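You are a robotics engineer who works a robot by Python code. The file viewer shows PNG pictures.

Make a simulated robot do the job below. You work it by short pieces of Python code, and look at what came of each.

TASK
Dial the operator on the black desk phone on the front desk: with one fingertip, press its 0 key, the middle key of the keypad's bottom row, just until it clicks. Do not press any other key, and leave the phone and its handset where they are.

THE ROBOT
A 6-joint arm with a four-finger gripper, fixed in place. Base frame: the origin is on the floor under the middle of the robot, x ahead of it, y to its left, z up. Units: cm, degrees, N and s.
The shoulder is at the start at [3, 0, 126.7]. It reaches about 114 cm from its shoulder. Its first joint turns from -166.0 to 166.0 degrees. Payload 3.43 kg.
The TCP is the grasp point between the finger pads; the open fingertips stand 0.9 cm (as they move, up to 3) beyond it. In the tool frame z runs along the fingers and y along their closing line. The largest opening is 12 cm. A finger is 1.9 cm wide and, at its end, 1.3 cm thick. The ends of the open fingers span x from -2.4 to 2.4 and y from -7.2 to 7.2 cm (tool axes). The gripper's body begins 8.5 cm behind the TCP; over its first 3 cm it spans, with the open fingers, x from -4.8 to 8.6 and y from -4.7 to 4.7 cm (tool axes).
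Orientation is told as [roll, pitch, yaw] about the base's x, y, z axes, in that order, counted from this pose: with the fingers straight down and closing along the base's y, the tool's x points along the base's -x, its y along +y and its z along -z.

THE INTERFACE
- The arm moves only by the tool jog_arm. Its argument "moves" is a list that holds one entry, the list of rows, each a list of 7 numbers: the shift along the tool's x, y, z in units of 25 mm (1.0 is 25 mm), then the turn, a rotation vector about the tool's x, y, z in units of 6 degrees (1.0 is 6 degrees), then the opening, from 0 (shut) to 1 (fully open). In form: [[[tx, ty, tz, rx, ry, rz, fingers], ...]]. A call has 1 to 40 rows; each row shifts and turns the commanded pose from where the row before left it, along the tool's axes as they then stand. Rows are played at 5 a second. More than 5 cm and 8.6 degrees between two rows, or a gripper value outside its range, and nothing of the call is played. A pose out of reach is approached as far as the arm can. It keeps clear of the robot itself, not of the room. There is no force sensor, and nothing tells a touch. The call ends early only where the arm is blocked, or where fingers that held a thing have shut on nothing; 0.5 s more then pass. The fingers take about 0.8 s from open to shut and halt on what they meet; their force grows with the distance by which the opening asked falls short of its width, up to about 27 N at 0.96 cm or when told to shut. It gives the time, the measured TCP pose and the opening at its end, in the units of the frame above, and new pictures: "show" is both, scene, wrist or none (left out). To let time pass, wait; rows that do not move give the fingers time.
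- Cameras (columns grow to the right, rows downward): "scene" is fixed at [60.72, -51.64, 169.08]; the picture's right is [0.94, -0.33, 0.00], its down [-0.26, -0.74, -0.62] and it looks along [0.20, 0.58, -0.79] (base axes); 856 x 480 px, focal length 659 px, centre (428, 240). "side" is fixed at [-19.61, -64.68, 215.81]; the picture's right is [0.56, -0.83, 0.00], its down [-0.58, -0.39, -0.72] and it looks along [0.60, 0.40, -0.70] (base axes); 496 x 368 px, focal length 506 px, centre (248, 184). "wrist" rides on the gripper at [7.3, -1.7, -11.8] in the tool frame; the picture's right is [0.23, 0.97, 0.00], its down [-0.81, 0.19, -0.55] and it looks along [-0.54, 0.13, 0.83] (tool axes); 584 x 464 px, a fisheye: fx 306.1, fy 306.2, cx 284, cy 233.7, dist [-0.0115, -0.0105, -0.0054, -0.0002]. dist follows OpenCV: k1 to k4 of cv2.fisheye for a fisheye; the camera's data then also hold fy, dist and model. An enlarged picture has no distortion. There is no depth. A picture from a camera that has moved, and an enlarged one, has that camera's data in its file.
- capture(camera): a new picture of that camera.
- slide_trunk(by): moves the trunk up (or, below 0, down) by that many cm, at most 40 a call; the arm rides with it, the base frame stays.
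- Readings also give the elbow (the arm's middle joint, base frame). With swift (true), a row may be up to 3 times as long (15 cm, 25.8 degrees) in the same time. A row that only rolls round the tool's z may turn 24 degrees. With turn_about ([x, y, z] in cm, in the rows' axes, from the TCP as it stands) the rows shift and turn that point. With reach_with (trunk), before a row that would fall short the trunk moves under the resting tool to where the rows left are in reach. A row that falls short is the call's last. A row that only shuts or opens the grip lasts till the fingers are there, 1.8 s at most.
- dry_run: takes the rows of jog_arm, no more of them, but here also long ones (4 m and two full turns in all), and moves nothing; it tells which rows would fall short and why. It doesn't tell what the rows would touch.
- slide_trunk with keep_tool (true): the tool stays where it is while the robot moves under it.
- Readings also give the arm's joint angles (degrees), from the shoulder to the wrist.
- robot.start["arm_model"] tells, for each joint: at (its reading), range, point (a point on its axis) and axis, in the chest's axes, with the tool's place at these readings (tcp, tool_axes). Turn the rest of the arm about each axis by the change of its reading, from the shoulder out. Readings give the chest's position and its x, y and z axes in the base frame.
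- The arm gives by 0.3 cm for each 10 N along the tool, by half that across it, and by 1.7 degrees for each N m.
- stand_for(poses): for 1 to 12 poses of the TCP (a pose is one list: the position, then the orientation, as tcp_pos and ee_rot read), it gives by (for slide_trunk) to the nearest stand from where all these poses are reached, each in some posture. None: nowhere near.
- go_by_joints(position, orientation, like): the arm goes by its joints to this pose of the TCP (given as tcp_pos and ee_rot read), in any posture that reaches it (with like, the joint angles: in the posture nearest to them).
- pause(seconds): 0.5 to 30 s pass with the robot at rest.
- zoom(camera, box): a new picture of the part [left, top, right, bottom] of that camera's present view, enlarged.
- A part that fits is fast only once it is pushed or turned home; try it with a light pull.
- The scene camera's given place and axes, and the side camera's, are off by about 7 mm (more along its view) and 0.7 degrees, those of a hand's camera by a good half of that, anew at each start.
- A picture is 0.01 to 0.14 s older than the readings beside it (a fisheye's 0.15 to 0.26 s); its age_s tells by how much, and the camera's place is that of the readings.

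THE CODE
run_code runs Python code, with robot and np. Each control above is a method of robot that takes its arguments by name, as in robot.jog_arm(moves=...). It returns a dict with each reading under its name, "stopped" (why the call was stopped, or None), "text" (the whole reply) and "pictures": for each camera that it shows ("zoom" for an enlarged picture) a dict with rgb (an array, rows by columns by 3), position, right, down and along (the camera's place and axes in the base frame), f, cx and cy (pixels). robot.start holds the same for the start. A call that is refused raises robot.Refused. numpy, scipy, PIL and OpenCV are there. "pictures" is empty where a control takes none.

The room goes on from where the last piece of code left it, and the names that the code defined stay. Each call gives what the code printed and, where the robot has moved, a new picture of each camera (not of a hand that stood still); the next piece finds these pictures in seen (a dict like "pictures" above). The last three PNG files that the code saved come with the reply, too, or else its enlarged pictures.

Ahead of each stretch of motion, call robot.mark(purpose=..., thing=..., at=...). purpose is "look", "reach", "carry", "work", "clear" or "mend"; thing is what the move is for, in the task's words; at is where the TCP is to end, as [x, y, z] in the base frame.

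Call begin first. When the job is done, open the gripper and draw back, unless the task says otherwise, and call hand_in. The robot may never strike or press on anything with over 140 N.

Request:
begin()

```text
The code runs in /workdir/runs/start0.
t: 0.0
tcp_pos: [60.47, 25.73, 114.23]
ee_rot: [-0.1, 0.1, 0.0]
finger_gap: 11.96
joint angles: [-24.1, 32.1, 0.0, 127.4, 0.0, 89.9, 24.1]
elbow: [23.13, 9.03, 161.96]
trunk travel left (down, up): [-25.4, 28.6]
chest position: [0.38, 0.29, 126.72]
chest axes: [[1.0, 0.0002, -0.003], [-0.0002, 1.0, -0.0018], [0.003, 0.0018, 1.0]]
at 0 s; pictures: scene, wrist, side
```

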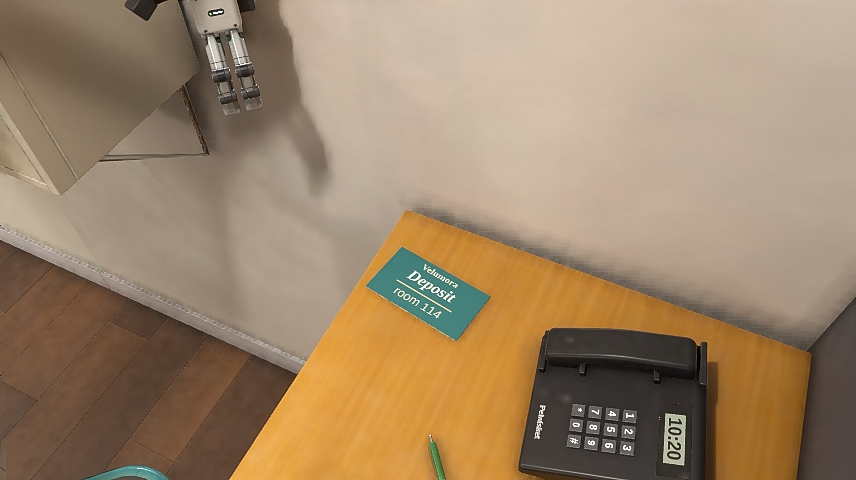

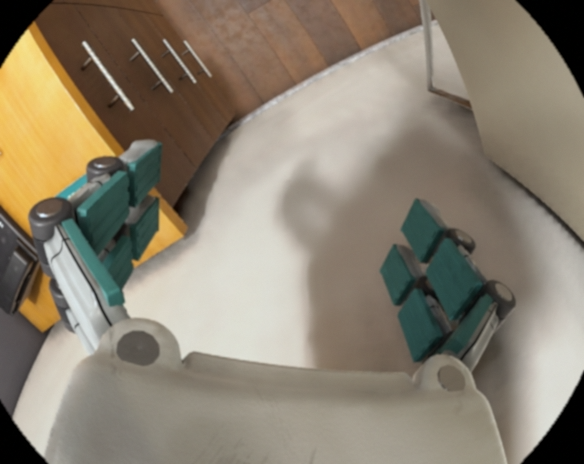

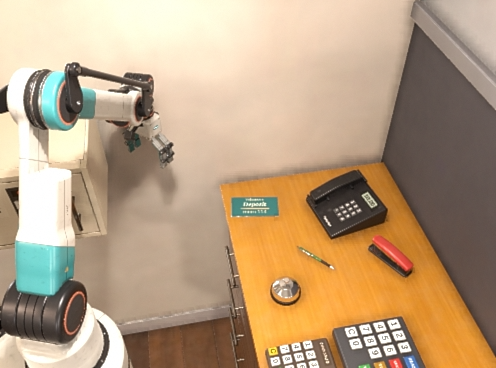

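```python
print(robot.start.keys())
print(robot.start['arm_model'])
z1=robot.zoom(camera='scene',box=[500,315,730,480])
z2=robot.zoom(camera='side',box=[295,160,400,245])
z3=robot.zoom(camera='scene',box=[170,0,300,130])
for z in (z1,z2,z3):
    print(z['text']); print({k:(v if k!='rgb' else v.shape) for k,v in z['pictures']['zoom'].items()})
```

```text
dict_keys(['stopped', 'text', 't', 'tcp_pos', 'ee_rot', 'finger_gap', 'joint angles', 'elbow', 'trunk travel left (down, up)', 'chest position', 'chest axes', 'pictures', 'arm_model'])
{'at': [-24.14, 32.1, 0.0, 127.41, -0.01, 89.87, 24.13], 'range': [[-164.0, 164.0], [-52.0, 84.0], [0.0, 0.0], [28.0, 167.0], [-164.0, 164.0], [-115.0, 115.0], [-172.0, 172.0]], 'point': [[2.67, -0.2, -17.42], [2.61, -0.23, 0.08], [8.63, 2.47, 10.68], [22.68, 8.75, 35.4], [50.59, 21.27, 12.18], [59.71, 25.36, 12.21], [59.75, 25.38, 5.71]], 'axis': [[0.003, 0.0018, -1.0], [0.0, 0.0, 0.0], [0.0, 0.0, 0.0], [0.0, 0.0, 0.0], [0.9125, 0.409, 0.0035], [-0.409, 0.9125, 0.0002], [0.0052, 0.0025, -1.0]], 'slides': [False, False, False, False, False, False, False], 'tcp': [59.84, 25.42, -12.09], 'tool_axes': [[-1.0, -0.0002, -0.0052], [-0.0002, 1.0, 0.0025], [0.0052, 0.0025, -1.0]]}
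2.91 times; it has an f, cx and cy of its own
{'position': array([ 60.72, -51.64, 169.08]), 'right': array([ 0.9437, -0.3307,  0.    ]), 'down': array([-0.2606, -0.7437, -0.6156]), 'along': array([ 0.2036,  0.581 , -0.7881]), 'f': 1918.2, 'cx': -116.0, 'cy': -218.2, 'age_s': 0.075, 'rgb': (480, 856, 3)}
4.33 times; it has an f, cx and cy of its own
{'position': array([-19.61, -64.68, 215.81]), 'right': array([ 0.5595, -0.8288,  0.    ]), 'down': array([-0.5762, -0.389 , -0.7188]), 'along': array([ 0.5957,  0.4022, -0.6953]), 'f': 2188.7, 'cx': -182.8, 'cy': 103.9, 'age_s': 0.089, 'rgb': (368, 496, 3)}
3.69 times; it has an f, cx and cy of its own
{'position': array([ 60.72, -51.64, 169.08]), 'right': array([ 0.9437, -0.3307,  0.    ]), 'down': array([-0.2606, -0.7437, -0.6156]), 'along': array([ 0.2036,  0.581 , -0.7881]), 'f': 2434.7, 'cx': 1140.6, 'cy': 886.2, 'age_s': 0.075, 'rgb': (480, 856, 3)}
at 0 s; pictures: 002_zoom.png, 003_zoom.png, 004_zoom.png
```

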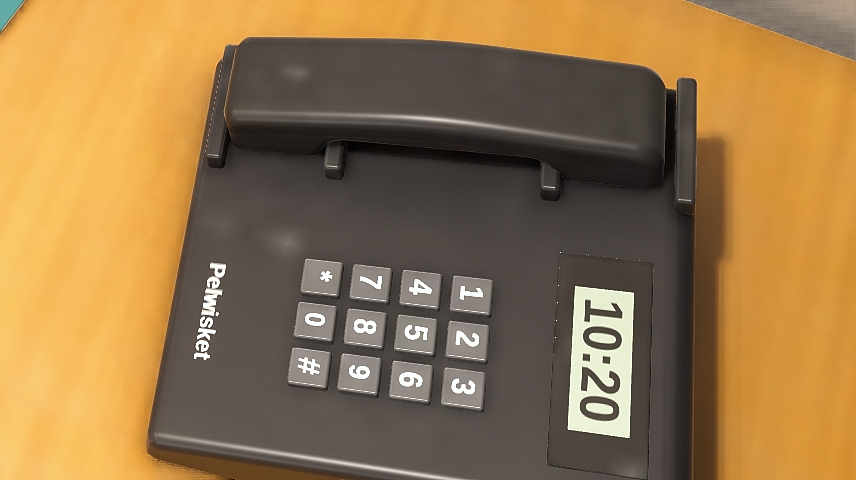

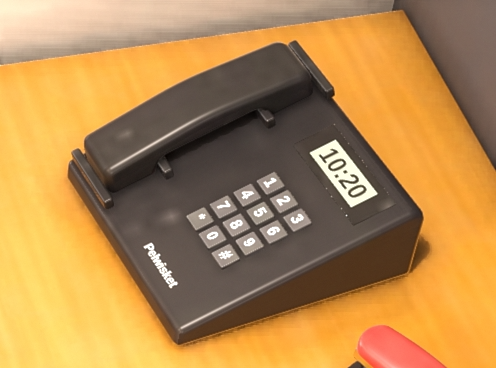

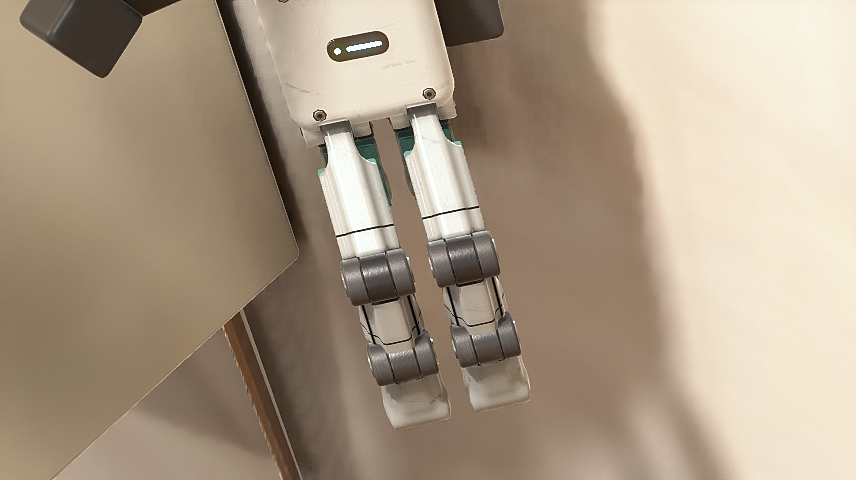

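```python
from PIL import Image
import cv2
def ray(c,u,v):
    d=np.array(c['along'])+np.array(c['right'])*(u-c['cx'])/c['f']+np.array(c['down'])*(v-c['cy'])/c['f']
    return np.array(c['position'],float),d/np.linalg.norm(d)
def tri(rs):
    A=np.zeros((3,3));b=np.zeros(3)
    for p,d in rs:
        M=np.eye(3)-np.outer(d,d);A+=M;b+=M@p
    x=np.linalg.solve(A,b)
    return x,[round(np.linalg.norm(np.cross(x-p,d)),2) for p,d in rs]
def proj(c,X):
    d=np.array(X)-c['position'];z=d@c['along']
    return np.array([c['cx']+c['f']*(d@c['right'])/z,c['cy']+c['f']*(d@c['down'])/z]).T
c1=z1['pictures']['zoom'];c2=z2['pictures']['zoom']
K={'1':((472,293),(271,182)),'2':((467,340),(284,200)),'3':((464,388),(297,219)),'4':((421,287),(247,195)),'5':((416,333),(260,213)),'6':((411,380),(273,231)),'7':((371,282),(224,206)),'8':((366,327),(237,224)),'9':((360,373),(249,243)),'*':((321,276),(201,218)),'0':((315,320),(213,236)),'#':((309,366),(226,255)),'corner':((148,446),(179,336))}
P={}
for k,(a,b) in K.items():
    P[k],e=tri([ray(c1,*a),ray(c2,*b)]);print(k,P[k].round(2),e)
za=robot.zoom(camera='scene',box=[550,390,660,470])['pictures']['zoom']
zb=robot.zoom(camera='side',box=[320,185,375,230])['pictures']['zoom']
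zc=robot.zoom(camera='side',box=[110,95,200,180])['pictures']['zoom']
print({k:(v if k!='rgb' else v.shape) for k,v in robot.start['pictures']['wrist'].items()})
```

```text
1 [ 91.74 -30.41  99.48] [np.float64(0.63), np.float64(0.63)]
2 [ 90.57 -32.01  99.55] [np.float64(0.63), np.float64(0.63)]
3 [ 89.62 -33.54  99.32] [np.float64(0.62), np.float64(0.62)]
4 [ 90.43 -29.25  98.53] [np.float64(0.64), np.float64(0.64)]
5 [ 89.31 -30.85  98.57] [np.float64(0.63), np.float64(0.63)]
6 [ 88.2  -32.42  98.61] [np.float64(0.63), np.float64(0.63)]
7 [ 88.91 -28.23  98.05] [np.float64(0.68), np.float64(0.68)]
8 [ 87.83 -29.81  98.05] [np.float64(0.67), np.float64(0.67)]
9 [ 86.79 -31.32  97.89] [np.float64(0.66), np.float64(0.66)]
* [ 87.4  -27.17  97.45] [np.float64(0.67), np.float64(0.67)]
0 [ 86.34 -28.7   97.4 ] [np.float64(0.67), np.float64(0.67)]
# [ 85.29 -30.28  97.32] [np.float64(0.65), np.float64(0.65)]
corner [ 78.87 -30.2   94.47] [np.float64(0.71), np.float64(0.71)]
{'position': array([ 53.1 ,  24.13, 125.77]), 'right': array([-0.2313,  0.9729, -0.0023]), 'down': array([0.8102, 0.1939, 0.5531]), 'along': array([ 0.5386,  0.126 , -0.8331]), 'f': 306.1, 'cx': 284.0, 'cy': 233.7, 'fy': 306.2, 'dist': array([-0.0115, -0.0105, -0.0054, -0.0002]), 'model': 'fisheye', 'age_s': 0.195, 'rgb': (464, 584, 3)}
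at 0 s; pictures: 005_zoom.png, 006_zoom.png, 007_zoom.png
```

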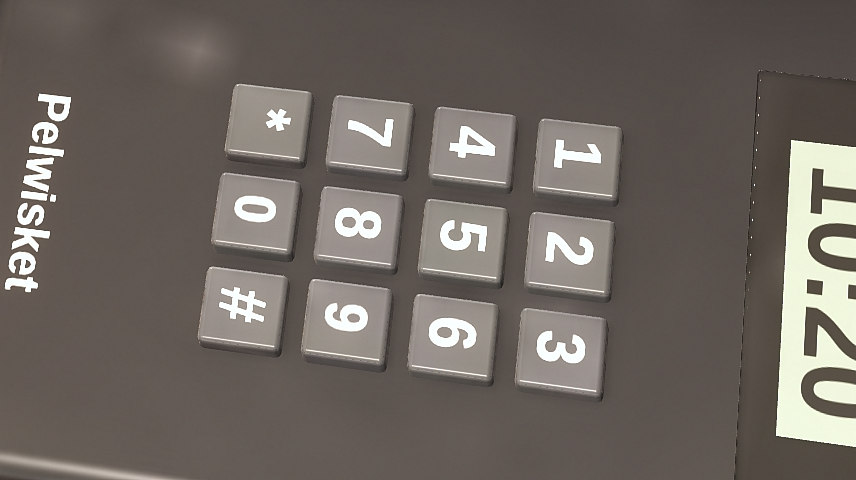

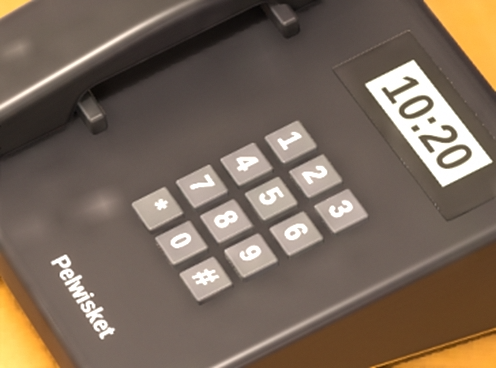

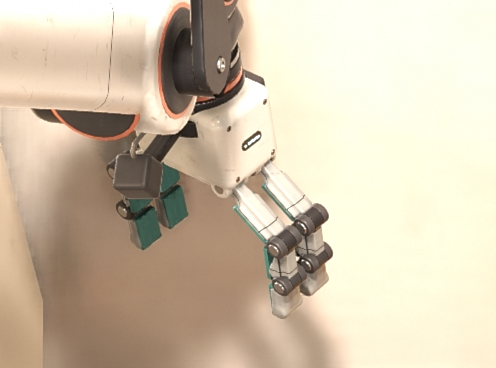

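```python
wa=robot.zoom(camera='wrist',box=[85,125,205,275])['pictures']['zoom']
sa=robot.zoom(camera='side',box=[118,120,190,174])['pictures']['zoom']
sb=robot.zoom(camera='scene',box=[190,55,290,125])['pictures']['zoom']
for z in (wa,sa,sb,za,zb): print({k:(v if k!='rgb' else v.shape) for k,v in z.items()})
print(robot.stand_for(poses=[[83.5,-21.7,98.3,0,0,0],[83.5,-21.7,105,0,0,0],[83.5,-21.7,98.3,0,8,0]])['text'])
```

```text
{'position': array([ 53.1 ,  24.13, 125.77]), 'right': array([-0.2313,  0.9729, -0.0023]), 'down': array([0.8102, 0.1939, 0.5531]), 'along': array([ 0.5386,  0.126 , -0.8331]), 'f': 963.3, 'cx': 812.4, 'cy': 428.9, 'age_s': 0.195, 'rgb': (584, 584, 3)}
{'position': array([-19.61, -64.68, 215.81]), 'right': array([ 0.5595, -0.8288,  0.    ]), 'down': array([-0.5762, -0.389 , -0.7188]), 'along': array([ 0.5957,  0.4022, -0.6953]), 'f': 3445.1, 'cx': 888.6, 'cy': 436.1, 'age_s': 0.089, 'rgb': (368, 496, 3)}
{'position': array([ 60.72, -51.64, 169.08]), 'right': array([ 0.9437, -0.3307,  0.    ]), 'down': array([-0.2606, -0.7437, -0.6156]), 'along': array([ 0.2036,  0.581 , -0.7881]), 'f': 4521.6, 'cx': 1717.1, 'cy': 1268.6, 'age_s': 0.075, 'rgb': (480, 856, 3)}
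{'position': array([ 60.72, -51.64, 169.08]), 'right': array([ 0.9437, -0.3307,  0.    ]), 'down': array([-0.2606, -0.7437, -0.6156]), 'along': array([ 0.2036,  0.581 , -0.7881]), 'f': 3956.4, 'cx': -634.0, 'cy': -900.0, 'age_s': 0.075, 'rgb': (480, 856, 3)}
{'position': array([-19.61, -64.68, 215.81]), 'right': array([ 0.5595, -0.8288,  0.    ]), 'down': array([-0.5762, -0.389 , -0.7188]), 'along': array([ 0.5957,  0.4022, -0.6953]), 'f': 4134.2, 'cx': -565.7, 'cy': -8.2, 'age_s': 0.089, 'rgb': (368, 496, 3)}
by: None
at 0 s; pictures: scene, wrist, side, 008_zoom.png, 009_zoom.png, 010_zoom.png
```

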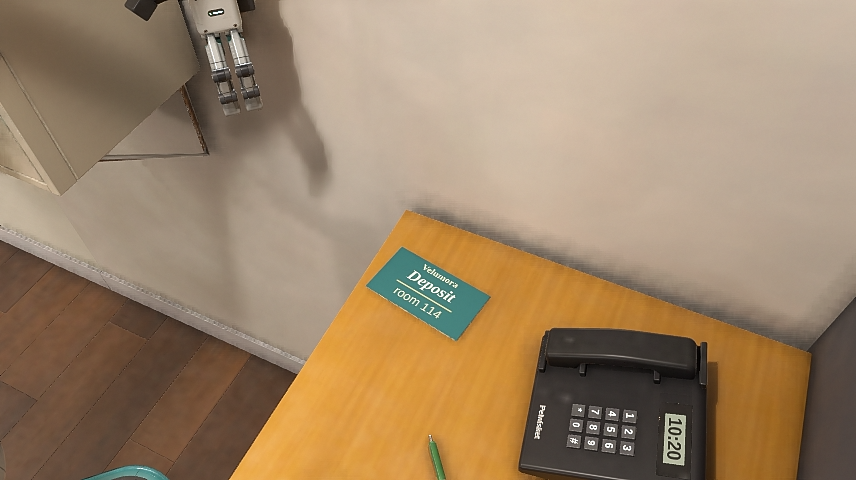

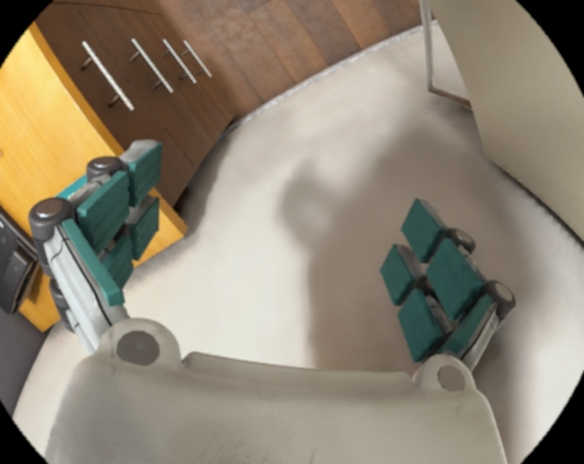

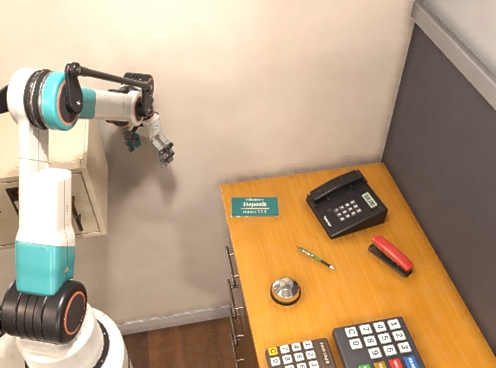

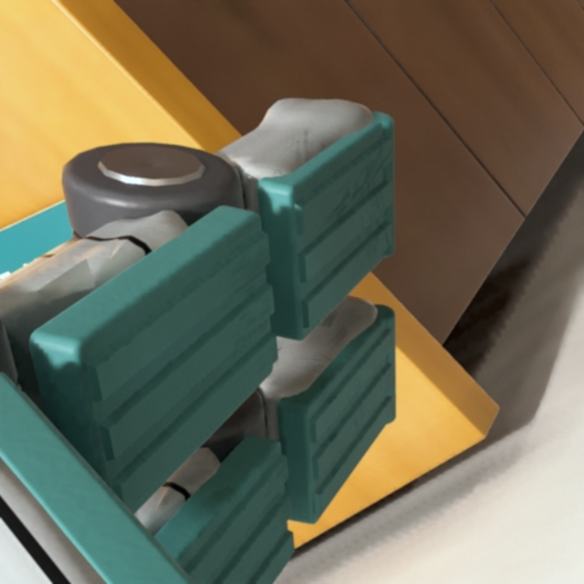

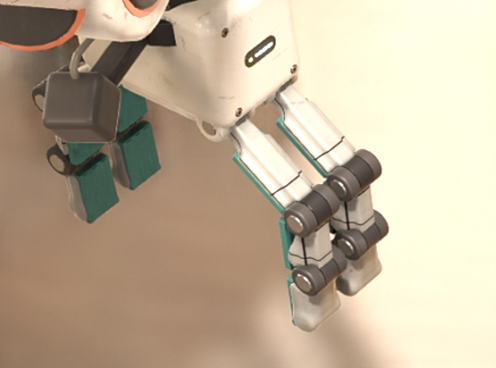

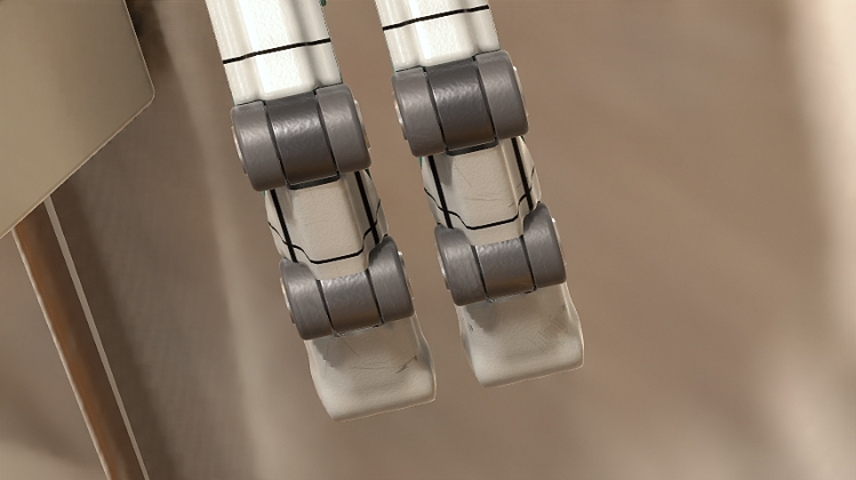

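```python
from scipy.spatial.transform import Rotation as Rot
R0=np.diag([-1.,1,-1])
def Rof(e): return Rot.from_euler('xyz',e,degrees=True).as_matrix()@R0
def Eof(R): return Rot.from_matrix(R@R0.T).as_euler('xyz',degrees=True)
key=P['0'].copy()
for pitch in (0,-5,-10,-15,-20,-25,-30,-40,-50):
  for tip in ([-2.3,-6.6,0.9],[2.3,-6.6,0.9]):
    R=Rof([0,pitch,0]);p=key-R@np.array(tip)
    r=robot.stand_for(poses=[list(map(float,p))+[0,pitch,0]])
    print(pitch,tip,p.round(1),R[:,2].round(2),r['text'])
```

```text
0 [-2.3, -6.6, 0.9] [ 84.  -22.1  98.3] [ 0.  0. -1.] by: 0.0
0 [2.3, -6.6, 0.9] [ 88.6 -22.1  98.3] [ 0.  0. -1.] by: None
-5 [-2.3, -6.6, 0.9] [ 84.  -22.1  98.1] [ 0.09  0.   -1.  ] by: 0.0
-5 [2.3, -6.6, 0.9] [ 88.6 -22.1  98.5] [ 0.09  0.   -1.  ] by: None
-10 [-2.3, -6.6, 0.9] [ 83.9 -22.1  97.9] [ 0.17  0.   -0.98] by: 0.0
-10 [2.3, -6.6, 0.9] [ 88.5 -22.1  98.7] [ 0.17  0.   -0.98] by: 0.0
-15 [-2.3, -6.6, 0.9] [ 83.9 -22.1  97.7] [ 0.26  0.   -0.97] by: 0.0
-15 [2.3, -6.6, 0.9] [ 88.3 -22.1  98.9] [ 0.26  0.   -0.97] by: 0.0
-20 [-2.3, -6.6, 0.9] [ 83.9 -22.1  97.5] [ 0.34  0.   -0.94] by: 0.0
-20 [2.3, -6.6, 0.9] [ 88.2 -22.1  99. ] [ 0.34  0.   -0.94] by: 0.0
-25 [-2.3, -6.6, 0.9] [ 83.9 -22.1  97.2] [ 0.42  0.   -0.91] by: 0.0
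-25 [2.3, -6.6, 0.9] [ 88.  -22.1  99.2] [ 0.42  0.   -0.91] by: 0.0
-30 [-2.3, -6.6, 0.9] [ 83.9 -22.1  97. ] [ 0.5   0.   -0.87] by: 0.0
-30 [2.3, -6.6, 0.9] [ 87.9 -22.1  99.3] [ 0.5   0.   -0.87] by: 0.0
-40 [-2.3, -6.6, 0.9] [ 84.  -22.1  96.6] [ 0.64  0.   -0.77] by: 0.0
-40 [2.3, -6.6, 0.9] [ 87.5 -22.1  99.6] [ 0.64  0.   -0.77] by: 0.0
-50 [-2.3, -6.6, 0.9] [ 84.2 -22.1  96.2] [ 0.77  0.   -0.64] by: 0.0
-50 [2.3, -6.6, 0.9] [ 87.1 -22.1  99.7] [ 0.77  0.   -0.64] by: 0.0
at 0 s; pictures: scene, wrist, side
```

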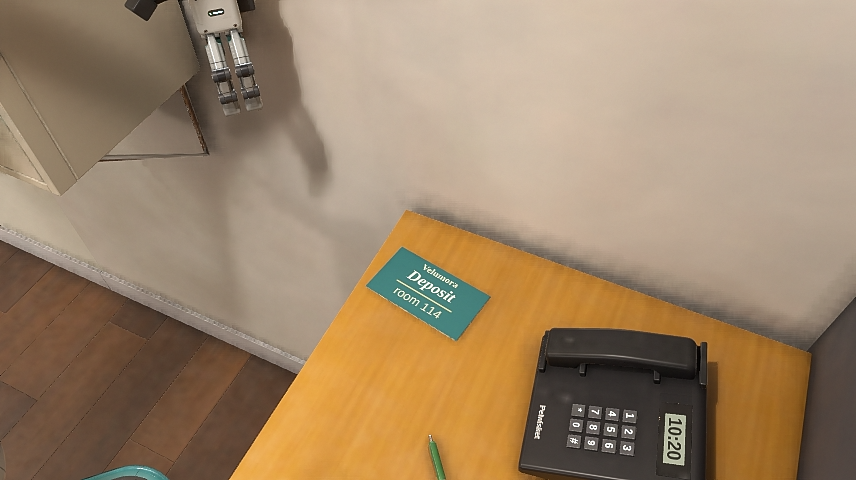

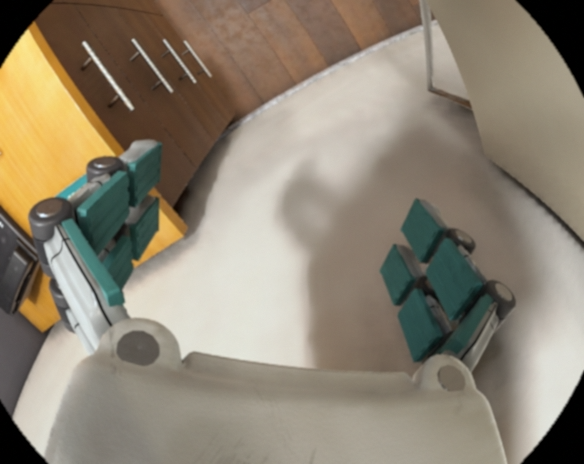

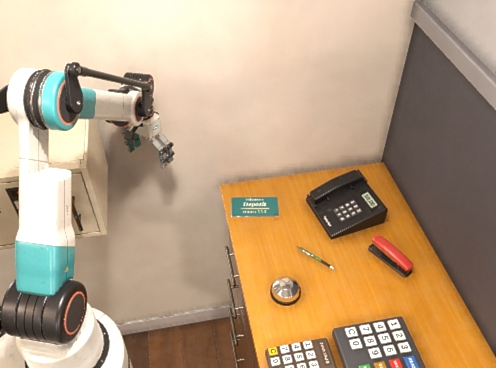

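```python
S0=robot.start['pictures']['scene'];D0=robot.start['pictures']['side'];W0=robot.start['pictures']['wrist']
for n_,a,b in (('deskL',(407,211),(220,185)),('deskR',(810,353),(383,162)),('pen',(430,435),(297,246))):
    print(n_,*tri([ray(S0,*a),ray(D0,*b)]))
for n_,a,b in (('stop near',(215,152),(108,199)),('stop far',(231,47),(76,151)),('lug1',(334,165),(167,166)),('lug2',(550,187),(269,118)),('handset front near top',(230,116),(106,174)),('handset front far top',(241,42),(85,141))):
    print(n_,*tri([ray(c1,*a),ray(c2,*b)]))
wb=robot.zoom(camera='wrist',box=[365,185,485,315])['pictures']['zoom']
print({k:(v if k!='rgb' else v.shape) for k,v in wb.items()})
sk=robot.zoom(camera='side',box=[306,178,389,240])['pictures']['zoom']
```

```text
deskL [80.12741574 13.78457835 91.30239703] [np.float64(1.29), np.float64(1.29)]
deskR [117.1933721  -30.11081717  97.71412924] [np.float64(0.58), np.float64(0.58)]
pen [ 70.92532731 -22.56724138  93.04328428] [np.float64(0.8), np.float64(0.8)]
stop near [ 86.32527036 -20.17841429  96.10342951] [np.float64(0.79), np.float64(0.79)]
stop far [ 89.16062372 -15.83579723  96.28475891] [np.float64(0.84), np.float64(0.84)]
lug1 [ 89.89440578 -23.11206325  98.24356802] [np.float64(0.88), np.float64(0.88)]
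lug2 [ 96.15514183 -27.9589557  101.02672406] [np.float64(0.73), np.float64(0.73)]
handset front near top [ 87.13492595 -19.44546684  97.6069524 ] [np.float64(0.85), np.float64(0.85)]
handset front far top [ 89.07176477 -16.50898437  97.82954796] [np.float64(0.83), np.float64(0.83)]
{'position': array([ 53.1 ,  24.13, 125.77]), 'right': array([-0.2313,  0.9729, -0.0023]), 'down': array([0.8102, 0.1939, 0.5531]), 'along': array([ 0.5386,  0.126 , -0.8331]), 'f': 1095.7, 'cx': -297.9, 'cy': 218.1, 'age_s': 0.195, 'rgb': (584, 584, 3)}
at 0 s; pictures: 032_zoom.png, 033_zoom.png
```

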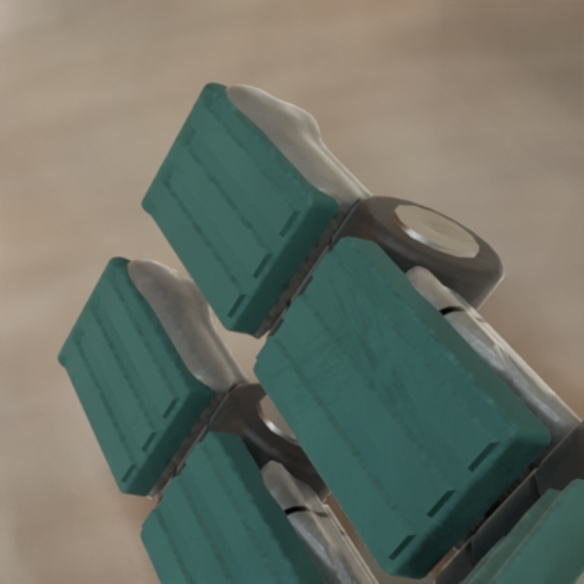

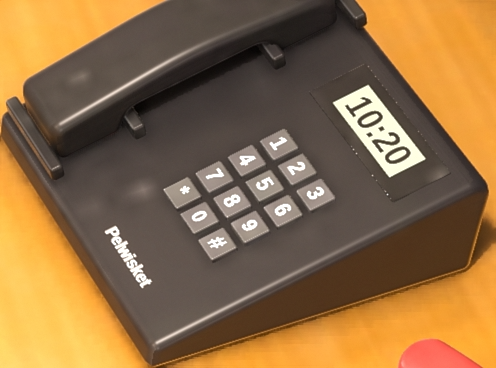

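```python
from scipy.optimize import least_squares
np.set_printoptions(precision=3,suppress=True,linewidth=150)
p_s=np.array(robot.start['tcp_pos']);R_s=Rof(robot.start['ee_rot'])
def camR(c):
    M=np.array([c['right'],c['down'],c['along']]).T
    U,_,V=np.linalg.svd(M);return U@V
Rw0=R_s.T@camR(W0);tw0=R_s.T@(W0['position']-p_s);print(tw0,Rw0.T)
def pj(Rc,tc,c,X):
    d=(np.array(X)-tc)@Rc
    return np.stack([c['cx']+c['f']*d[...,0]/d[...,2],c['cy']+c['f']*d[...,1]/d[...,2]],-1)
def wcam(q): return Rot.from_rotvec(np.radians(q[3:6])).as_matrix()@Rw0,tw0+q[:3]
padobs=[(wa,1,0,-1,0,(393,117)),(wa,1,1,-1,0,(395,254)),(wa,-1,1,-1,0,(394,309)),(wa,-1,0,-1,0,(396,419)),
(wa,1,0,-1,1,(297,186)),(wa,1,1,-1,1,(305,337)),(wa,-1,1,-1,1,(309,400)),(wa,-1,0,-1,1,(315,521)),
(wb,1,0,1,0,(207,84)),(wb,1,1,1,0,(141,206)),(wb,-1,1,1,0,(112,258)),(wb,-1,0,1,0,(58,359)),(wb,1,1,1,1,(228,329)),(wb,-1,0,1,1,(122,491))]
def padres(q,g):
    Rc,tc=wcam(q);r=[]
    for c,sx,i,sy,j,uv in padobs:
        r+=list((pj(Rc,tc,c,[sx*g[i],sy*g[4+j],g[2+j]])-uv)/2)
    return r
def f(x):
    return np.r_[padres(x[:6],x[6:]),x[:3]/.4,x[3:6]/.4,(x[8]-.88)/.05,(x[10]-5.98)/.05,(x[11]-5.98)/.05]
s=least_squares(f,np.r_[np.zeros(6),2.4,.5,.9,-1.5,5.98,5.98]);print(s.x,s.fun)
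Rc,tc=wcam(s.x[:6])
def bp(c,uv,xp):
    d=Rc@np.array([(uv[0]-c['cx'])/c['f'],(uv[1]-c['cy'])/c['f'],1]);return tc+d*(xp-tc[0])/d[0]
for uv in [(393,117),(385,112),(374,112),(362,104),(340,99),(310,99),(285,98),(270,106),(258,128),(225,150),(150,163)]: print(uv,bp(wa,uv,2.3))
for uv in [(207,84),(222,84),(235,85),(260,89),(285,103),(310,114),(319,130),(330,150),(368,193),(436,232)]: print(uv,bp(wb,uv,2.3))
wc=robot.zoom(camera='wrist',box=[0,0,200,345])['pictures']['zoom']
print({k:(v if k!='rgb' else v.shape) for k,v in wc.items()})
```

```text
[  7.39   -1.62  -11.524] [[ 0.231  0.973  0.001]
 [-0.809  0.193 -0.555]
 [-0.54   0.127  0.832]]
[-0.577 -0.038  0.146 -0.253  0.265  0.093  2.295  0.436  0.878 -1.641  5.926  6.048] [ 0.736  0.396 -0.055 -0.658  0.532  0.038 -0.301 -0.863 -0.855 -1.072 -0.096  0.886 -0.152  1.04   0.508  0.118  0.366  0.27   0.134  0.378  0.57
  0.241  0.294 -0.103 -1.19  -0.322 -0.092 -0.35  -1.444 -0.095  0.365 -0.633  0.662  0.233 -0.046 -1.09   1.36 ]
(393, 117) [ 2.3   -5.944  0.881]
(385, 112) [ 2.3   -6.081  0.992]
(374, 112) [ 2.3   -6.185  0.906]
(362, 104) [ 2.3   -6.399  1.092]
(340, 99) [ 2.3   -6.668  1.093]
(310, 99) [ 2.3   -6.935  0.859]
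(285, 98) [ 2.3   -7.165  0.703]
(270, 106) [ 2.3   -7.176  0.335]
(258, 128) [ 2.3   -6.976 -0.406]
(225, 150) [ 2.3   -6.955 -1.19 ]
(150, 163) [ 2.3   -7.333 -1.884]
(207, 84) [2.3   5.913 0.878]
(222, 84) [2.3   6.169 0.994]
(235, 85) [2.3   6.379 1.062]
(260, 89) [2.3   6.754 1.12 ]
(285, 103) [2.3   6.961 0.827]
(310, 114) [2.3   7.213 0.643]
(319, 130) [2.3   7.096 0.185]
(330, 150) [ 2.3    6.955 -0.352]
(368, 193) [ 2.3    6.902 -1.31 ]
(436, 232) [ 2.3    7.354 -1.914]
{'position': array([ 53.1 ,  24.13, 125.77]), 'right': array([-0.231,  0.973, -0.002]), 'down': array([0.81 , 0.194, 0.553]), 'along': array([ 0.539,  0.126, -0.833]), 'f': 212.4, 'cx': 455.4, 'cy': 455.4, 'age_s': 0.195, 'rgb': (584, 584, 3)}
at 0 s; pictures: 034_zoom.png
```

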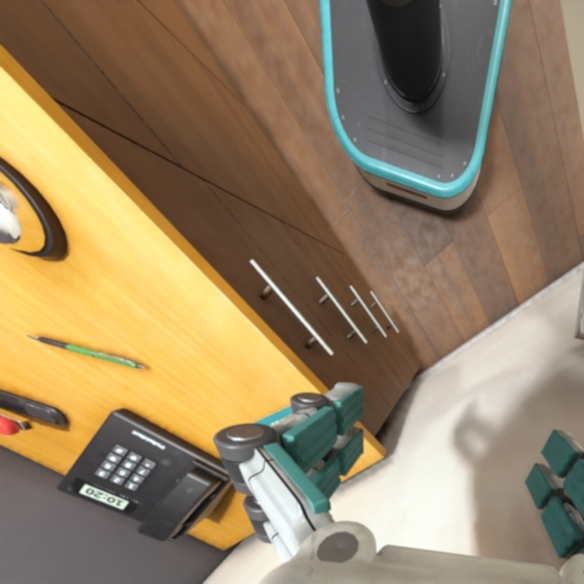

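```python
from scipy import ndimage as ndi
names='123456789*0#'
grid={k:np.array([(i%3-1),3-i//3],float) for i,k in enumerate(names)}  # (right, up) in pitches from key 0
def glyphs(c,four,use=names,save=None):
    H,_=cv2.findHomography(np.array([grid[k] for k in four],np.float32),np.array(list(four.values()),np.float32))
    g=c['rgb'].astype(float).mean(2);h,w=g.shape
    uu,vv=np.meshgrid(np.arange(w),np.arange(h));Q=np.stack([uu,vv,np.ones_like(uu)],-1)@np.linalg.inv(H).T;Q=Q[...,:2]/Q[...,2:]
    out={};im=c['rgb'].copy()
    for k in use:
        m=(np.abs(Q-grid[k])<[.24,.30]).all(-1)
        if m.sum()<20: continue
        lo=np.percentile(g[m],30);hi=np.percentile(g[m],98);wt=np.clip(((g-lo)/(hi-lo)-.35)/.3,0,1)*m
        out[k]=np.array([(wt*uu).sum(),(wt*vv).sum()])/wt.sum()+.5
        im[wt>.5]=(255,0,0)
    if save: Image.fromarray(im).save(save)
    return out
Ga=glyphs(za,{'*':(269,122),'#':(243,307),'1':(578,156),'3':(561,350)},save='ga.png')
Gb=glyphs(zb,{'*':(157,207),'#':(204,277),'1':(290,140),'3':(341,210)},save='gb.png')
def kp(x):  # x: pos3, yaw, slope
    a,sl=np.radians(x[3:5]);u=np.array([np.cos(a)*np.cos(sl),np.sin(a)*np.cos(sl),np.sin(sl)]);r=np.array([np.sin(a),-np.cos(a),0])
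    return x[:3],r,u,np.cross(r,u)
def fcam(c,q): return Rot.from_rotvec(np.radians(q[3:6])).as_matrix()@camR(c),c['position']+q[:3]
sideG=[((2.3,5.95,.88),(91,222)),((.44,5.95,.88),(119,203)),((-.44,5.95,.88),(133,190)),((-2.3,5.95,.88),(160,172)),((2.45,-7.2,-2.1),(303,285)),((2.45,7.2,-2.1),(58,163))]
sceneG=[((1.37,-7.2,-2.1),(347,292)),((-1.37,-7.2,-2.1),(501,259))]
def f(x):
    qs,qd,qw=x[:6],x[6:12],x[12:18];o,r,u,n=kp(x[18:23]);pit=x[23];off=x[24:48].reshape(12,2);g=x[48:54];ex=x[54:]
    res=[]
    Cs=fcam(S0,qs);Cd=fcam(D0,qd);Rc,tc=wcam(qw);Cw=(R_s@Rc,p_s+R_s@tc)
    for i,k in enumerate(names):
        a=grid[k]*pit+off[i];X=o+a[0]*r+a[1]*u
        res+=list((pj(*Cs,za,X)-Ga[k])/.7)+list((pj(*Cd,zb,X)-Gb[k])/.7)+list(off[i]/(.01 if k in '08' else .08))
    res+=list((pj(*Cw,wc,o)-[133.5,457.5])/1.5)
    for X,uv in sideG: res+=list((pj(*Cd,sa,p_s+R_s@X)-uv)/3)
    for X,uv in sceneG: res+=list((pj(*Cs,sb,p_s+R_s@X)-uv)/6)
    L=np.r_[ex[0:2],ex[4]];pen=np.r_[ex[2:4],ex[4]+.4]
    res+=list(pj(*Cs,S0,L)-[407,210])+list(pj(*Cd,D0,L)-[220,185])+list((pj(*Cw,wc,L)-[383,457])/1.5)
    res+=list(pj(*Cs,S0,pen)-[430,435])+list(pj(*Cd,D0,pen)-[297,246])+list((pj(*Cw,wc,pen)-[147,368])/1.5)
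    return np.r_[res,padres(qw,g),qs/.7,qd/.7,qw/.4,(g[2]-.88)/.05,(g[4]-5.98)/.05,(g[5]-5.98)/.05]
s1=least_squares(f,np.r_[np.zeros(18),key,-35,17,1.9,np.zeros(24),s.x[6:],80,13,71,-22,92])
print(s1.cost,s1.x[:18].reshape(3,6),s1.x[18:24],s1.x[48:]);print(np.sqrt(np.diag(np.linalg.inv(s1.jac.T@s1.jac)))[18:24]);print(s1.fun[72:102])
o,r,u,n=kp(s1.x[18:23]);print(o,n)
Cs=fcam(S0,s1.x[:6])
for uv in ((0,240),(298,373)):
    d=Cs[0]@np.array([(uv[0]-428)/659,(uv[1]-240)/659,1]);print('wall foot',Cs[1]-d*Cs[1][2]/d[2])
def rows_to(p0,Ra,p1,Rb,N,g=1.0,ease=True):
    rv=Rot.from_matrix(Ra.T@Rb).as_rotvec();rows=[];pp,Rp=p0,Ra
    for i in range(1,N+1):
        t=i/N;t=(1-np.cos(np.pi*t))/2 if ease else t
        p=p0+(p1-p0)*t;R=Ra@Rot.from_rotvec(rv*t).as_matrix()
        rows.append([float(v) for v in np.r_[Rp.T@(p-pp)/2.5,np.degrees(Rot.from_matrix(Rp.T@R).as_rotvec())/6,g]]);pp,Rp=p,R
    return rows
tip=np.array([2.2,-6.45,.85]);Rg=Rof([0,-42,8]);ph=o+3.5*n-Rg@tip;print(ph,Rg.T@n)
rows=rows_to(p_s,R_s,ph,Rg,20);print(robot.dry_run(moves=[rows])['text'])
```

```text
15.67206868488662 [[ 0.244  0.021  0.385  0.742  0.252 -0.403]
 [ 0.107  0.147 -0.319  0.007  0.459 -0.132]
 [-0.544 -0.027  0.15  -0.209  0.12   0.11 ]] [ 87.827 -27.327  93.913 -35.409  15.58    1.998] [  2.299   0.437   0.871  -1.643   5.927   6.053  80.628  15.369  71.446 -21.169  89.906]
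[0.26  0.222 0.288 0.54  0.761 0.016]
[-0.171  0.283  0.18   0.602  0.292 -0.477  0.048  0.385  0.301 -0.876 -0.19  -0.489 -0.147  0.684  0.317 -0.136 -0.4   -0.18  -0.27   0.098  0.01
  0.008 -0.142  0.655  0.156  0.014 -0.315  0.358  0.029  0.008]
[ 87.827 -27.327  93.913] [-0.219  0.156  0.963]
wall foot [-27.962 125.029   0.   ]
wall foot [54.294 43.465  0.   ]
[ 87.219 -20.246  99.388] [-0.5    0.185 -0.846]
every row is in reach
at 0 s; pictures: scene, wrist, side, ga.png, gb.png
```

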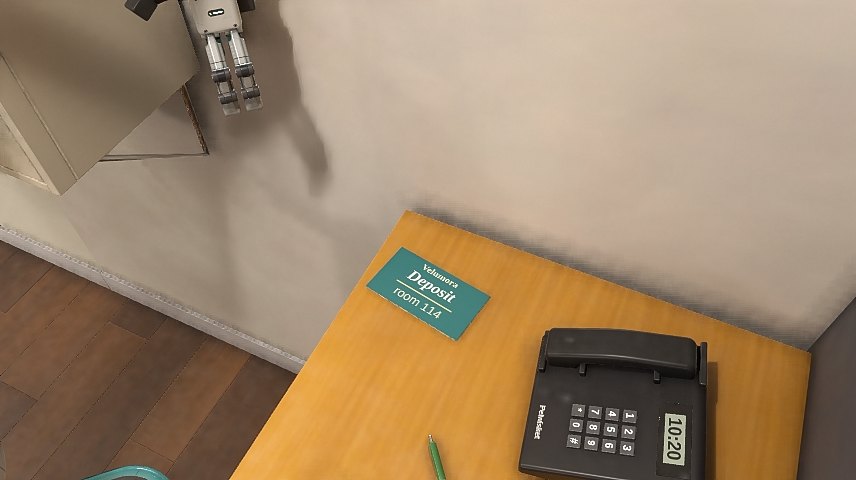

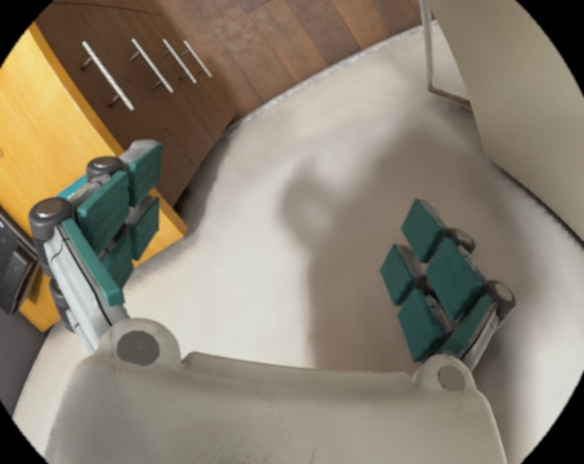

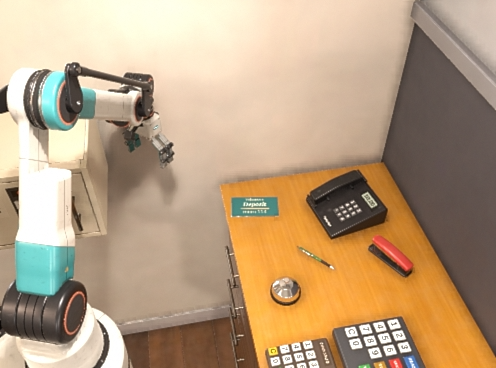

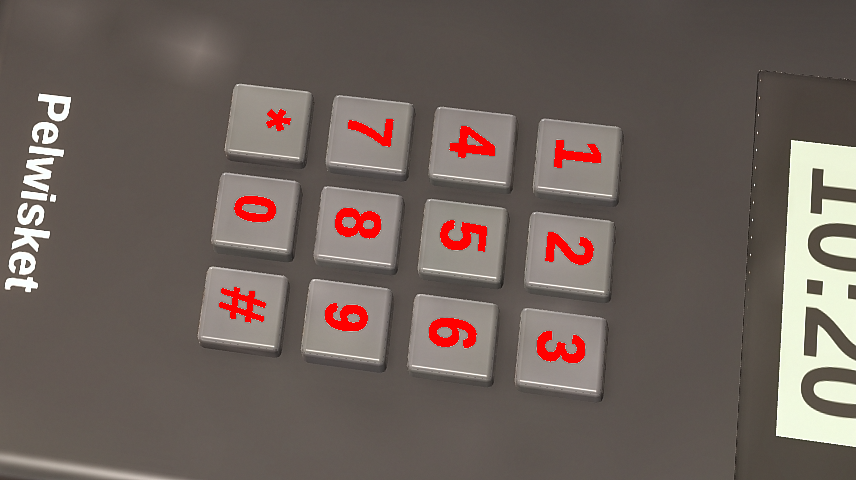

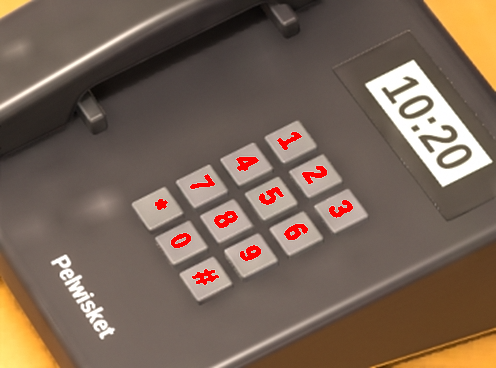

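```python
ph=o+4.5*n-Rg@tip
rows=rows_to(p_s,R_s,ph,Rg,20)
robot.mark(purpose='reach',thing='0 key of the black desk phone',at=[float(v) for v in ph])
h1=robot.jog_arm(moves=[rows]);print(ph,h1['text'])
```

```text
[ 87.    -20.091 100.351] t: 5.2
tcp_pos: [86.91, -19.98, 100.36]
ee_rot: [0.2, -42.1, 7.9]
finger_gap: 11.96
joint angles: [18.3, 59.6, 0.0, 139.2, 21.9, 52.9, -33.6]
elbow: [37.01, -11.45, 147.86]
joints allow a turn about the tool's z of: [200.0, -140.0]
trunk travel left (down, up): [-25.4, 28.6]
chest position: [0.46, 0.03, 126.7]
chest axes: [[1.0, 0.0, -0.0039], [0.0, 1.0, 0.0005], [0.0039, -0.0005, 1.0]]
at 5 s; pictures: scene, wrist, side
```

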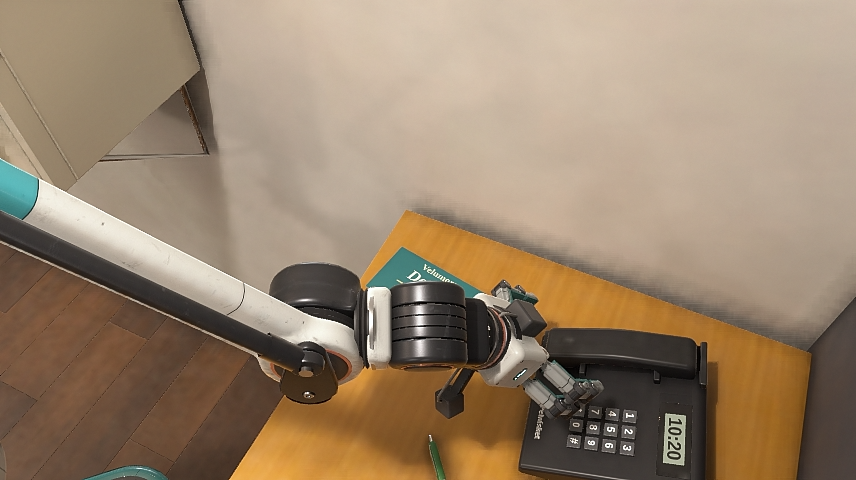

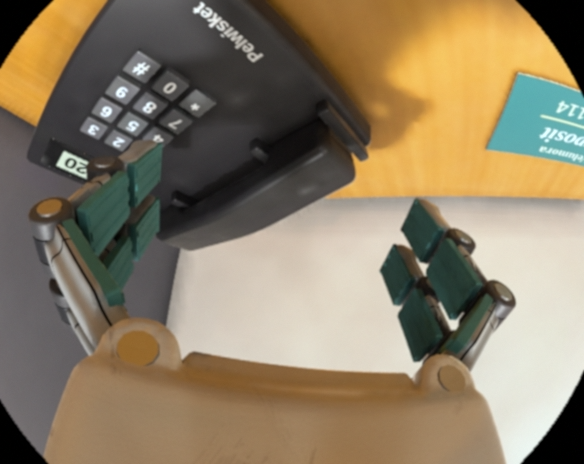

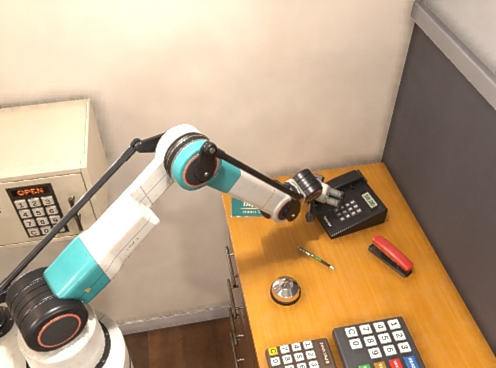

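```python
WB=[75,35,235,195];SB=[505,360,648,465];DB=[300,175,383,237]
def three():
    a=robot.zoom(camera='wrist',box=WB)['pictures']['zoom'];b=robot.zoom(camera='scene',box=SB)['pictures']['zoom'];c=robot.zoom(camera='side',box=DB)['pictures']['zoom']
    return a,b,c
w1,s1p,d1=three()
p1=np.array(h1['tcp_pos']);R1=Rof(h1['ee_rot'])
print(R1.T@(w1['position']-p1),(R1.T@camR(w1)).T)
Rc,tc=wcam(s1.x[12:18])
for k in '*0#3': print(k,pj(R1@Rc,p1+R1@tc,w1,o+2*grid[k][0]*r+2*grid[k][1]*u))
print(pj(Rc,tc,w1,[2.3,-5.93,.87]))
for X in ([2.3,-5.93,.87],[2.45,-7.2,-2.1],[1.37,-7.2,-2.1],[-1.37,-7.2,-2.1],[-2.45,-7.2,-2.1]):
    print(X,pj(*fcam(S0,s1.x[:6]),s1p,p1+R1@X),pj(*fcam(D0,s1.x[6:12]),d1,p1+R1@X))
```

```text
[  7.436  -1.75  -11.604] [[ 0.229  0.973  0.002]
 [-0.811  0.192 -0.552]
 [-0.538  0.124  0.834]]
* [475.068 345.745]
0 [396.069 283.709]
# [297.94 206.65]
3 [170.712 372.218]
[404.262 449.236]
[2.3, -5.93, 0.87] [387.985 196.763] [212.092 184.509]
[2.45, -7.2, -2.1] [360.777 240.962] [226.954 191.27 ]
[1.37, -7.2, -2.1] [392.779 213.746] [233.577 171.734]
[-1.37, -7.2, -2.1] [475.321 143.549] [250.375 122.18 ]
[-2.45, -7.2, -2.1] [508.4   115.417] [256.995 102.65 ]
at 5 s; pictures: 039_zoom.png, 040_zoom.png, 041_zoom.png
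```

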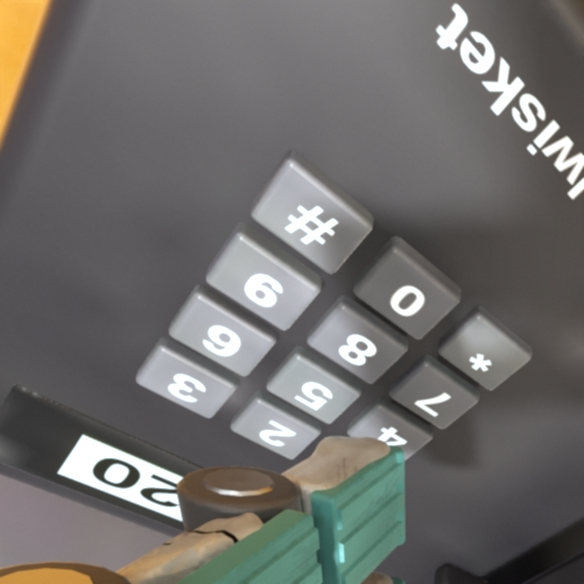

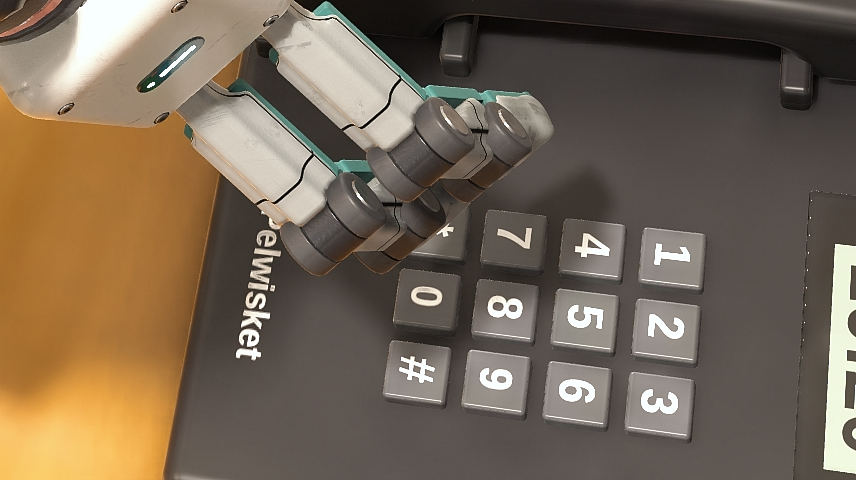

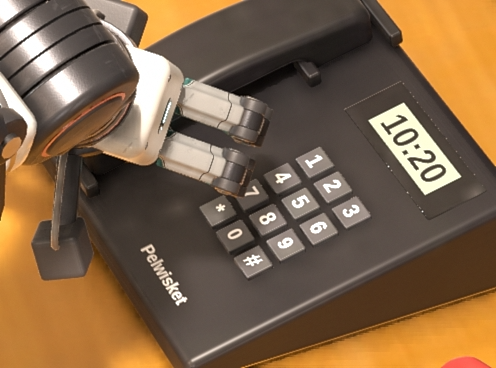

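```python
Gw=glyphs(w1,{'0':(407,300),'#':(311,223),'7':(433,404),'3':(186,388),'2':(276,434),'9':(262,290)},use='0#*789563',save='gw.png')
def f2(x):
    qs,qd,qw=x[:6],x[6:12],x[12:18];o,r,u,n=kp(x[18:23]);pit=x[23];off=x[24:48].reshape(12,2);g=x[48:54];ex=x[54:59];b=x[59:62];e0=x[62:68];e1=x[68:74]
    pa,Ra=p_s+e0[:3],R_s@Rot.from_rotvec(np.radians(e0[3:])).as_matrix();pb,Rb=p1+e1[:3],R1@Rot.from_rotvec(np.radians(e1[3:])).as_matrix()
    res=[]
    Cs=fcam(S0,qs);Cd=fcam(D0,qd);Rc,tc=wcam(qw);Cw=(Ra@Rc,pa+Ra@tc);Cw1=(Rb@Rc,pb+Rb@tc)
    for i,k in enumerate(names):
        a=grid[k]*pit+off[i];X=o+a[0]*r+a[1]*u
        res+=list((pj(*Cs,za,X)-Ga[k])/.5)+list((pj(*Cd,zb,X)-Gb[k])/.5)+list(off[i]/(.01 if k in '08' else .08))
        if k in Gw: res+=list((pj(*Cw1,w1,X)-Gw[k])/.7)
    res+=list((pj(*Cw,wc,o)-[133.5,457.5])/1.5)
    for X,uv in sideG[:4]+[(b*[1,-1,1],(303,285)),(b,(58,163))]: res+=list((pj(*Cd,sa,pa+Ra@X)-uv)/2)
    for X,uv in sceneG: res+=list((pj(*Cs,sb,pa+Ra@[X[0],-b[1],b[2]])-uv)/4)
    res+=list((pj(*Cs,s1p,pb+Rb@(b*[-1,-1,1]))-[512,120])/1.5)
    res+=list((pj(Rc,tc,wa,b*[1,-1,1])-[150,163])/2)+list((pj(Rc,tc,wb,b)-[436,232])/2)
    L=np.r_[ex[0:2],ex[4]];pen=np.r_[ex[2:4],ex[4]+.4]
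    res+=list(pj(*Cs,S0,L)-[407,210])+list(pj(*Cd,D0,L)-[220,185])+list((pj(*Cw,wc,L)-[383,457])/1.5)
    res+=list(pj(*Cs,S0,pen)-[430,435])+list(pj(*Cd,D0,pen)-[297,246])+list((pj(*Cw,wc,pen)-[147,368])/1.5)
    sg=np.array([.12]*3+[.15]*3)
    return np.r_[res,padres(qw,g),qs/.7,qd/.7,qw/.4,(g[2]-.88)/.05,(g[4]-5.98)/.05,(g[5]-5.98)/.05,e0/sg,e1/sg]
s2=least_squares(f2,np.r_[s1.x,2.45,7.2,-2.1,np.zeros(12)]);x=s2.x
print(s2.cost,np.abs(s2.fun).max(),x[:18].reshape(3,6),x[18:24],x[48:])
def keytool(x):
    e1=x[68:74];pb,Rb=p1+e1[:3],R1@Rot.from_rotvec(np.radians(e1[3:])).as_matrix();o,r,u,n=kp(x[18:23])
    return Rb.T@(o-pb),Rb.T@np.array([r,u,n]).T
def rel(x):
    ot,M=keytool(x);return M.T@(np.array([x[48],-x[52],x[50]])-ot)
J=np.array([(rel(x+1e-4*np.eye(74)[i])-rel(x))/1e-4 for i in range(74)]).T
print('pad corner rel key (r,u,n)',rel(x),np.sqrt(np.diag(J@np.linalg.inv(s2.jac.T@s2.jac)@J.T)))
ot,M=keytool(x);print(ot,M)
for X in (tip,[2.15,-6.7,.85],[2.3,-6.25,.88],[2.3,-7.2,.6],[.44,-5.95,.88],[.44,-6.8,.88],[-.44,-6.5,.88],[2.45,-7.2,-1.3],[2.3,6,.88],[-2.3,6,.88]): print(X,M.T@(np.array(X)-ot))
def ray2(C,c,uv):
    d=C[0]@np.array([(uv[0]-c['cx'])/c['f'],(uv[1]-c['cy'])/c['f'],1]);return C[1],d/np.linalg.norm(d)
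o,r,u,n=kp(x[18:23]);Cs=fcam(S0,x[:6]);Cd=fcam(D0,x[6:12])
for n_,a,b in (('stop near',(215,152),(108,199)),('stop far',(231,47),(76,151)),('lug1',(334,165),(167,166)),('handset front near top',(230,116),(106,174)),('handset front far top',(241,42),(85,141))):
    X,e=tri([ray2(Cs,c1,a),ray2(Cd,c2,b)]);print(n_,np.array([r,u,n])@(X-o),e)
```

```text
31.372137111585896 2.4433036481427806 [[ 0.357 -0.26  -0.286  1.214  0.092 -0.165]
 [ 0.515  0.352 -0.647 -0.074  0.383  0.054]
 [-0.451  0.026  0.06  -0.01   0.004  0.219]] [ 87.804 -27.108  94.22  -35.654  16.042   1.981] [  2.322   0.444   0.882  -1.649   5.976   6.102  80.556  15.433  71.513 -21.05   90.238   2.476   7.197  -2.18   -0.017   0.013  -0.053  -0.095
  -0.058  -0.123  -0.008  -0.015   0.08    0.119   0.058   0.071]
pad corner rel key (r,u,n) [-0.145 -0.42   4.281] [0.039 0.049 0.064]
[ 4.219 -7.181  4.553] [[ 0.511 -0.703 -0.495]
 [-0.725 -0.662  0.192]
 [-0.462  0.26  -0.848]]
[ 2.2  -6.45  0.85] [ 0.151 -0.028  4.278]
[2.15, -6.7, 0.85] [0.307 0.172 4.255]
[2.3, -6.25, 0.88] [ 0.044 -0.223  4.241]
[2.3, -7.2, 0.6] [0.862 0.333 4.296]
[0.44, -5.95, 0.88] [-1.124  0.886  5.219]
[0.44, -6.8, 0.88] [-0.508  1.449  5.056]
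[-0.44, -6.5, 0.88] [-1.175  1.869  5.549]
[2.45, -7.2, -1.3] [ 1.817 -0.267  5.832]
[2.3, 6, 0.88] [-8.834 -8.329  6.596]
[-2.3, 6, 0.88] [-11.184  -5.094   8.871]
stop near [-6.886 -5.262  0.554] [np.float64(0.04), np.float64(0.04)]
stop far [-12.177  -5.414   0.865] [np.float64(0.05), np.float64(0.05)]
lug1 [-6.798 -0.101  0.939] [np.float64(0.11), np.float64(0.11)]
handset front near top [-7.995 -4.597  1.935] [np.float64(0.02), np.float64(0.02)]
handset front far top [-11.568  -4.653   2.266] [np.float64(0.05), np.float64(0.05)]
at 5 s; pictures: gw.png
```

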